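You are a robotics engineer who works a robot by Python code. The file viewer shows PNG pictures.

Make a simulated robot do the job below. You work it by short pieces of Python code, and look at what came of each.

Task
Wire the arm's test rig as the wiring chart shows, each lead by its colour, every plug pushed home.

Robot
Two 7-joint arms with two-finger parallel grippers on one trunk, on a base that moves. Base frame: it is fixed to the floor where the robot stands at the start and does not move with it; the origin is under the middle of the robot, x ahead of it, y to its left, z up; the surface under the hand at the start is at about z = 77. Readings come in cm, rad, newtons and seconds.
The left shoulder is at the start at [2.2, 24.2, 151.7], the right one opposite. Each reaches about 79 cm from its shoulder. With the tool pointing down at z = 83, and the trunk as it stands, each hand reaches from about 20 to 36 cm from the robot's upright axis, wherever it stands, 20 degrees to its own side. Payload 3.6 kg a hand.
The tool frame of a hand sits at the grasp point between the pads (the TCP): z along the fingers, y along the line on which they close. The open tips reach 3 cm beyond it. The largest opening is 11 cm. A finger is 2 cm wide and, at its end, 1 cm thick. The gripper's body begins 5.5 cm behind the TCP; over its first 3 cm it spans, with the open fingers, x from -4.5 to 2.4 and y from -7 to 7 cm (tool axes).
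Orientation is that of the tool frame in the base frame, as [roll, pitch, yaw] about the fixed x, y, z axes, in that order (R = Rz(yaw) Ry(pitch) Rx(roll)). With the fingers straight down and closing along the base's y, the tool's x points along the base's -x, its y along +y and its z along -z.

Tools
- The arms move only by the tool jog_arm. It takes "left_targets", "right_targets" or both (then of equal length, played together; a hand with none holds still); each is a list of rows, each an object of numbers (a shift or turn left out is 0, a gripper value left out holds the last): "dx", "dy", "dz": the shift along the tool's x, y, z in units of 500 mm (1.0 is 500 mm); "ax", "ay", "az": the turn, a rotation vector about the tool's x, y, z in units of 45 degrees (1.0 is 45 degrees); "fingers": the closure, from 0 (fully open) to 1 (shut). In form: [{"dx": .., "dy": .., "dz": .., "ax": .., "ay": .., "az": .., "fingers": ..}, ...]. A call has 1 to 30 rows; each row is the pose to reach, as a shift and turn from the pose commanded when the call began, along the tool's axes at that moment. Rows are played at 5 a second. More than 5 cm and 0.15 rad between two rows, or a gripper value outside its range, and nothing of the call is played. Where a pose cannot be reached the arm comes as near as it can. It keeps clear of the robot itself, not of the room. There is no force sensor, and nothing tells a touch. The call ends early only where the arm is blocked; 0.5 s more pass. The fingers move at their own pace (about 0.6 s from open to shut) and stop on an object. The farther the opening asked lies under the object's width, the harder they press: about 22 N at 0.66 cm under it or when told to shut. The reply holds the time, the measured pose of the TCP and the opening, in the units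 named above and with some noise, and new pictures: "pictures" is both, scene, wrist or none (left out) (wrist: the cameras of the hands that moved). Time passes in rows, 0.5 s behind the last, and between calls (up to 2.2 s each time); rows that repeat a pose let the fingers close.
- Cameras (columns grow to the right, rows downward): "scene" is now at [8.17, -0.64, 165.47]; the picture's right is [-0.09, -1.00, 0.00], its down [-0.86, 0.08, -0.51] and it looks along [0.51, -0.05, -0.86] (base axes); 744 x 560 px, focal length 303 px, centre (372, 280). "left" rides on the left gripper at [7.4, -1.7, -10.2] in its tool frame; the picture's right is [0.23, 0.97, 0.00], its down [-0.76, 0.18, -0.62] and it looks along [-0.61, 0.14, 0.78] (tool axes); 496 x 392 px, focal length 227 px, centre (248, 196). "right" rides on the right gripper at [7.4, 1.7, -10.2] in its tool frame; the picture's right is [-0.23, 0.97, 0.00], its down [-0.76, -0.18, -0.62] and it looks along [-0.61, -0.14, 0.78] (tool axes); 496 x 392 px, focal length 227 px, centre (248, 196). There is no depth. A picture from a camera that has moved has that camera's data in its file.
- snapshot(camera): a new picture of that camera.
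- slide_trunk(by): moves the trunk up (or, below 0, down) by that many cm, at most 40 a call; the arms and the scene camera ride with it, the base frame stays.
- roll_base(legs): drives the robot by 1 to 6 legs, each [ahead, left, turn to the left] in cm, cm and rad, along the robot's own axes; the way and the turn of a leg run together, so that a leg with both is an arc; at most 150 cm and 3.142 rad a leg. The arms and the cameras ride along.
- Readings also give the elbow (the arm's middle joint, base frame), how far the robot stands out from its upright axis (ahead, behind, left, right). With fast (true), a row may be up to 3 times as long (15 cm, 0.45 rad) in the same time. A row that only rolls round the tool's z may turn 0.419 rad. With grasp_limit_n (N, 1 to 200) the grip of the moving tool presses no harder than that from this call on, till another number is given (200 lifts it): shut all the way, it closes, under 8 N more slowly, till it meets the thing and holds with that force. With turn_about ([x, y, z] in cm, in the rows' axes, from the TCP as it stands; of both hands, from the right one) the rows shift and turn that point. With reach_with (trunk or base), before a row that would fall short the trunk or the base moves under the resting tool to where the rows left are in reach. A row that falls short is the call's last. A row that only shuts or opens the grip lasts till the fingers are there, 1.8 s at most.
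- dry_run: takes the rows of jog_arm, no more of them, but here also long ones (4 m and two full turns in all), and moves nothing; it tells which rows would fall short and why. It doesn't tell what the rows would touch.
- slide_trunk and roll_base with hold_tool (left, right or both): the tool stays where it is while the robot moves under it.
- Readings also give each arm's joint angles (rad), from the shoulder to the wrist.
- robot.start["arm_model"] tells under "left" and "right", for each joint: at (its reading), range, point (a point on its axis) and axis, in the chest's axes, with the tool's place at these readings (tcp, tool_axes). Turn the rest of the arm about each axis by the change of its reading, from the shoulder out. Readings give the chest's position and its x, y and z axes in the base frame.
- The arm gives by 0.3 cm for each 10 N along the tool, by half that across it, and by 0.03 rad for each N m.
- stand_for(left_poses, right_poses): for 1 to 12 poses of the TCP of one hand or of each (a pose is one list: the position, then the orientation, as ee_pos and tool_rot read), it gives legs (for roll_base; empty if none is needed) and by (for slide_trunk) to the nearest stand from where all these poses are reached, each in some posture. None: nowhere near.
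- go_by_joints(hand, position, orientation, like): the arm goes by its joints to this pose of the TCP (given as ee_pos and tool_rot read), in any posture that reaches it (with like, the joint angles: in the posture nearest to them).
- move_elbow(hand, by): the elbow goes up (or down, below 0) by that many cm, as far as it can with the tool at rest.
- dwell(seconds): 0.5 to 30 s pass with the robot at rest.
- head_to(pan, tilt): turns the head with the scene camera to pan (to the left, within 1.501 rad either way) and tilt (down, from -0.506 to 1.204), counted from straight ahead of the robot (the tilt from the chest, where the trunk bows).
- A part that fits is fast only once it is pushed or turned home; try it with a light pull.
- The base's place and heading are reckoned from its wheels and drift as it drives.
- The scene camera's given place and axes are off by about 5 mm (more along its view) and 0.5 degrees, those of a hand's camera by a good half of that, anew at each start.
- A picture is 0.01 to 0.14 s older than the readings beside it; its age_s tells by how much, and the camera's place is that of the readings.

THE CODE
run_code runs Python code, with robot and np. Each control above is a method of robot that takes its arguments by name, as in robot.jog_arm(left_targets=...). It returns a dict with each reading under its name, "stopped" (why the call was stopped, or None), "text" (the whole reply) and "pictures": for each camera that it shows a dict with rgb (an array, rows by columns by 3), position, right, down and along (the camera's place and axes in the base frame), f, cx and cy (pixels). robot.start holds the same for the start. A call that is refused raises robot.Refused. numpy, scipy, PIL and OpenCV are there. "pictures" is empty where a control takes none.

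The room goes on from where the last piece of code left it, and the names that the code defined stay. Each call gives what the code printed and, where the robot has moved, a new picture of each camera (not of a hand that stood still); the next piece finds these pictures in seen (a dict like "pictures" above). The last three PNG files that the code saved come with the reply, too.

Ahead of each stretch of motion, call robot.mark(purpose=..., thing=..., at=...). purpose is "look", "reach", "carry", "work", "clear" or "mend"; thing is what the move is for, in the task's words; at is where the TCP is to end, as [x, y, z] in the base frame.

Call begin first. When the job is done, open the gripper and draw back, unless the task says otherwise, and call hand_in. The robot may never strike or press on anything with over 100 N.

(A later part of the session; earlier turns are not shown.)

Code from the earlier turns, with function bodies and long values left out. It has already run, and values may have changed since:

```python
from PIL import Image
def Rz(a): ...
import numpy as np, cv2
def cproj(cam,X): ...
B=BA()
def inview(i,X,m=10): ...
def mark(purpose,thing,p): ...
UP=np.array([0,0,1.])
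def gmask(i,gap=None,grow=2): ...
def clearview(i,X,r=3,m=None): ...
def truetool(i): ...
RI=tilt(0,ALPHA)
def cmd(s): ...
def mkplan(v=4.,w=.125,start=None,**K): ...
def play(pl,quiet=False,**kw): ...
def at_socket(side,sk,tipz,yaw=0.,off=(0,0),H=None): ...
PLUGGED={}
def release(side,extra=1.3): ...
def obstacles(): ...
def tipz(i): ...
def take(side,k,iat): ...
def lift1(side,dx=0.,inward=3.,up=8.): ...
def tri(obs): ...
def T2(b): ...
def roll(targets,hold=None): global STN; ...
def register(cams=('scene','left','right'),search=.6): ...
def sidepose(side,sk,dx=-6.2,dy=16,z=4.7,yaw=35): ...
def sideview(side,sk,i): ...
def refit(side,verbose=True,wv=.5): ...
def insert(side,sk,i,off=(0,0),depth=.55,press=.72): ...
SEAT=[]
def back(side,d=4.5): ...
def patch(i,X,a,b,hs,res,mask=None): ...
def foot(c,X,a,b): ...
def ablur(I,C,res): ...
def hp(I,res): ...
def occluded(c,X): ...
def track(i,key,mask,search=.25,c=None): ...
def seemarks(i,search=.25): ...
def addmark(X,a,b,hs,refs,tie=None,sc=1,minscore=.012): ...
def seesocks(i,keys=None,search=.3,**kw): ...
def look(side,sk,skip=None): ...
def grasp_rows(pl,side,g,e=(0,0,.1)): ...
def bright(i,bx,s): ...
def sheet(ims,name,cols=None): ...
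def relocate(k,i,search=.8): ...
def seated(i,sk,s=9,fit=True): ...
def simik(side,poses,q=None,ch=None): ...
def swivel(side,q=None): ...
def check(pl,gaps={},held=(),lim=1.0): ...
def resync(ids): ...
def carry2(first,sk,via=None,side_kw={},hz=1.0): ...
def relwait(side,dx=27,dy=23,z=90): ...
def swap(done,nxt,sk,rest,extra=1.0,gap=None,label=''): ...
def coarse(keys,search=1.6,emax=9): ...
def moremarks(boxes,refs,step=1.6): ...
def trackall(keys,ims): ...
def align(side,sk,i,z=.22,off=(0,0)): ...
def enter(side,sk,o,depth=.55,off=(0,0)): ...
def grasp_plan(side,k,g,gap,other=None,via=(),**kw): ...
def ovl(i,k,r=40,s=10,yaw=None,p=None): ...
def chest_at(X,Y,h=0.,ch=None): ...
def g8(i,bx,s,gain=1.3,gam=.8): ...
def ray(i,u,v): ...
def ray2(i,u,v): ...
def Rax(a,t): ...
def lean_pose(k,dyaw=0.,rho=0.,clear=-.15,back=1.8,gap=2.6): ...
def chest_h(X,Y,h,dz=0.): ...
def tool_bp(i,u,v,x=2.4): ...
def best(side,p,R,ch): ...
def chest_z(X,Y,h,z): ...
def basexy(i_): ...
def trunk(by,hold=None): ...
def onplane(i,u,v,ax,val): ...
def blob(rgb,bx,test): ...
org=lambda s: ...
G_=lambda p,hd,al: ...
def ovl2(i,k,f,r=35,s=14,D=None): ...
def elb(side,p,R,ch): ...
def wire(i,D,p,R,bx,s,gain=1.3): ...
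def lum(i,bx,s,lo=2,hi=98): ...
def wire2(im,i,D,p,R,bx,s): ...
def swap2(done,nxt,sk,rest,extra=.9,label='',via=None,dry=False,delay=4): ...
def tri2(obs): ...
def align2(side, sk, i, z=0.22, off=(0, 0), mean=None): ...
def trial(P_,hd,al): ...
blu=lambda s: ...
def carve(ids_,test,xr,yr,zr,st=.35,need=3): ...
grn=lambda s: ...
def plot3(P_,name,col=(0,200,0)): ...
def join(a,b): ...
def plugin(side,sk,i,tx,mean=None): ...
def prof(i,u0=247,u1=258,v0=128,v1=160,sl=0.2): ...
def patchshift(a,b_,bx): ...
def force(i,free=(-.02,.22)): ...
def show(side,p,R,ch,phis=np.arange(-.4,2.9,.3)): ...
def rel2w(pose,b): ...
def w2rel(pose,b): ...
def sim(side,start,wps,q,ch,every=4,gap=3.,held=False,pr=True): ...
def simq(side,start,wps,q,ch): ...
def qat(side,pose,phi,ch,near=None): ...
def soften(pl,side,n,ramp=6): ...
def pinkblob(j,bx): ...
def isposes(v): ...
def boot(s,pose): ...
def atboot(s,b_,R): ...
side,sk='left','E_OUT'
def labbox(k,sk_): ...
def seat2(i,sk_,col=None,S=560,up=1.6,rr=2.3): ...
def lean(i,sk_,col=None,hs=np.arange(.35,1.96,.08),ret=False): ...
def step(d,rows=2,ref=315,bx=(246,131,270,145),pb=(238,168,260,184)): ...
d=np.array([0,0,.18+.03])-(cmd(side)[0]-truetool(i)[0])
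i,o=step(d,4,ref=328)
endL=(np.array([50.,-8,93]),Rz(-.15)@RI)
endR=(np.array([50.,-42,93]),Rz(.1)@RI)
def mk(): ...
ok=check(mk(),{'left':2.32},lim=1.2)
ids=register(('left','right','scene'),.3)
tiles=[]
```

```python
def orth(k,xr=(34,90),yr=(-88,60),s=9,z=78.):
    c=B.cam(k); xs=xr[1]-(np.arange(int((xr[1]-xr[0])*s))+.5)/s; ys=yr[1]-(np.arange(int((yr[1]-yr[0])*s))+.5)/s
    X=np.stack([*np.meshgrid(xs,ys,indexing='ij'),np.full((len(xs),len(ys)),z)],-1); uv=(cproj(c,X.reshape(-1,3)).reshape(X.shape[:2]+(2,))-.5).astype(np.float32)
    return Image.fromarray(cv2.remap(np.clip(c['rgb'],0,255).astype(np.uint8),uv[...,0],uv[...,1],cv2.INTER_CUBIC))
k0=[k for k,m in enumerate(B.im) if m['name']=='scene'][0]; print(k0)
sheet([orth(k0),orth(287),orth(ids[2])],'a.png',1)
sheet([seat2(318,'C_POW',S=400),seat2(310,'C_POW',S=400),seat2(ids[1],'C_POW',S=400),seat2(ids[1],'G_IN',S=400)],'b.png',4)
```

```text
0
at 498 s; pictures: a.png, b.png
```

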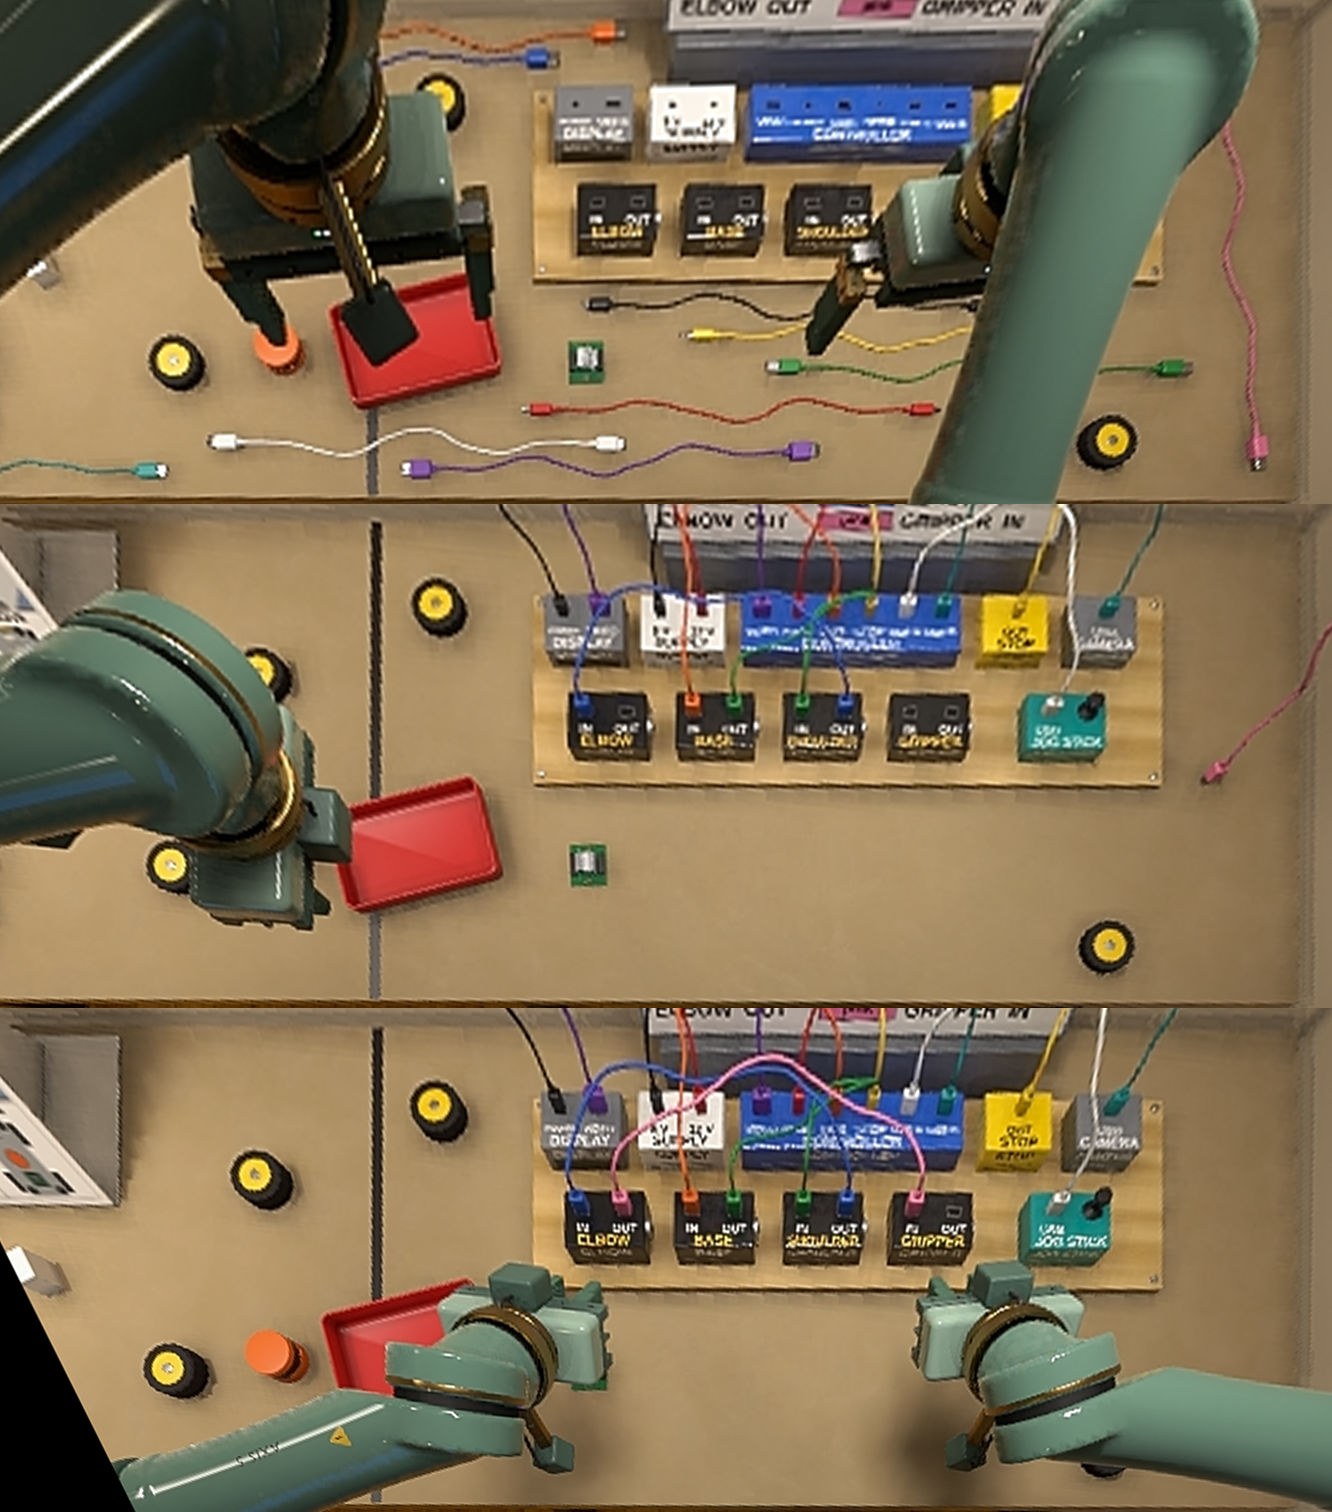

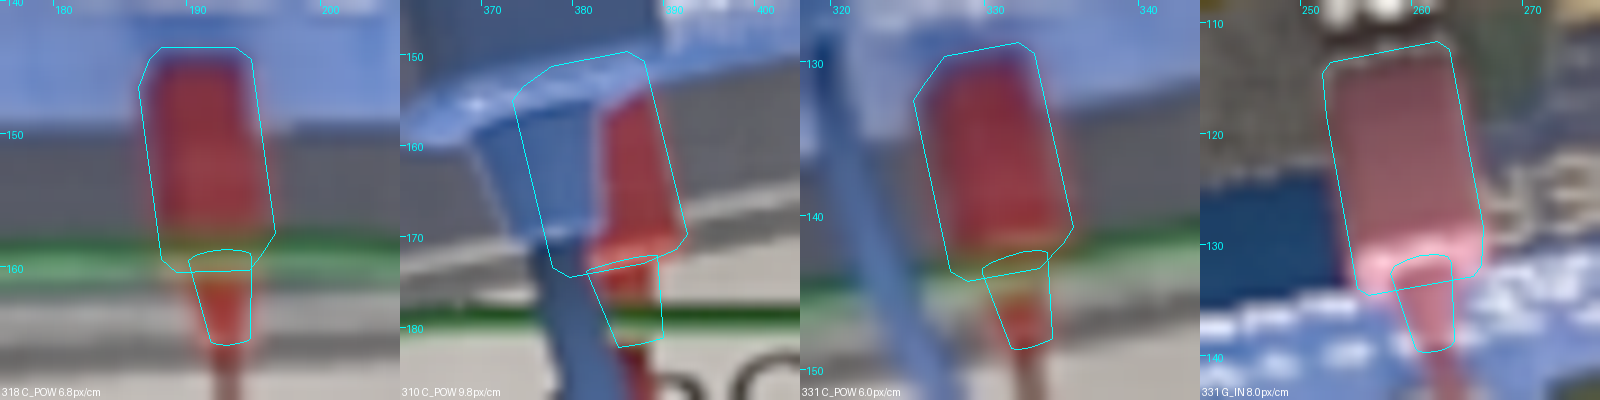

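Request:
hand_in()

```text
Handed in.
```

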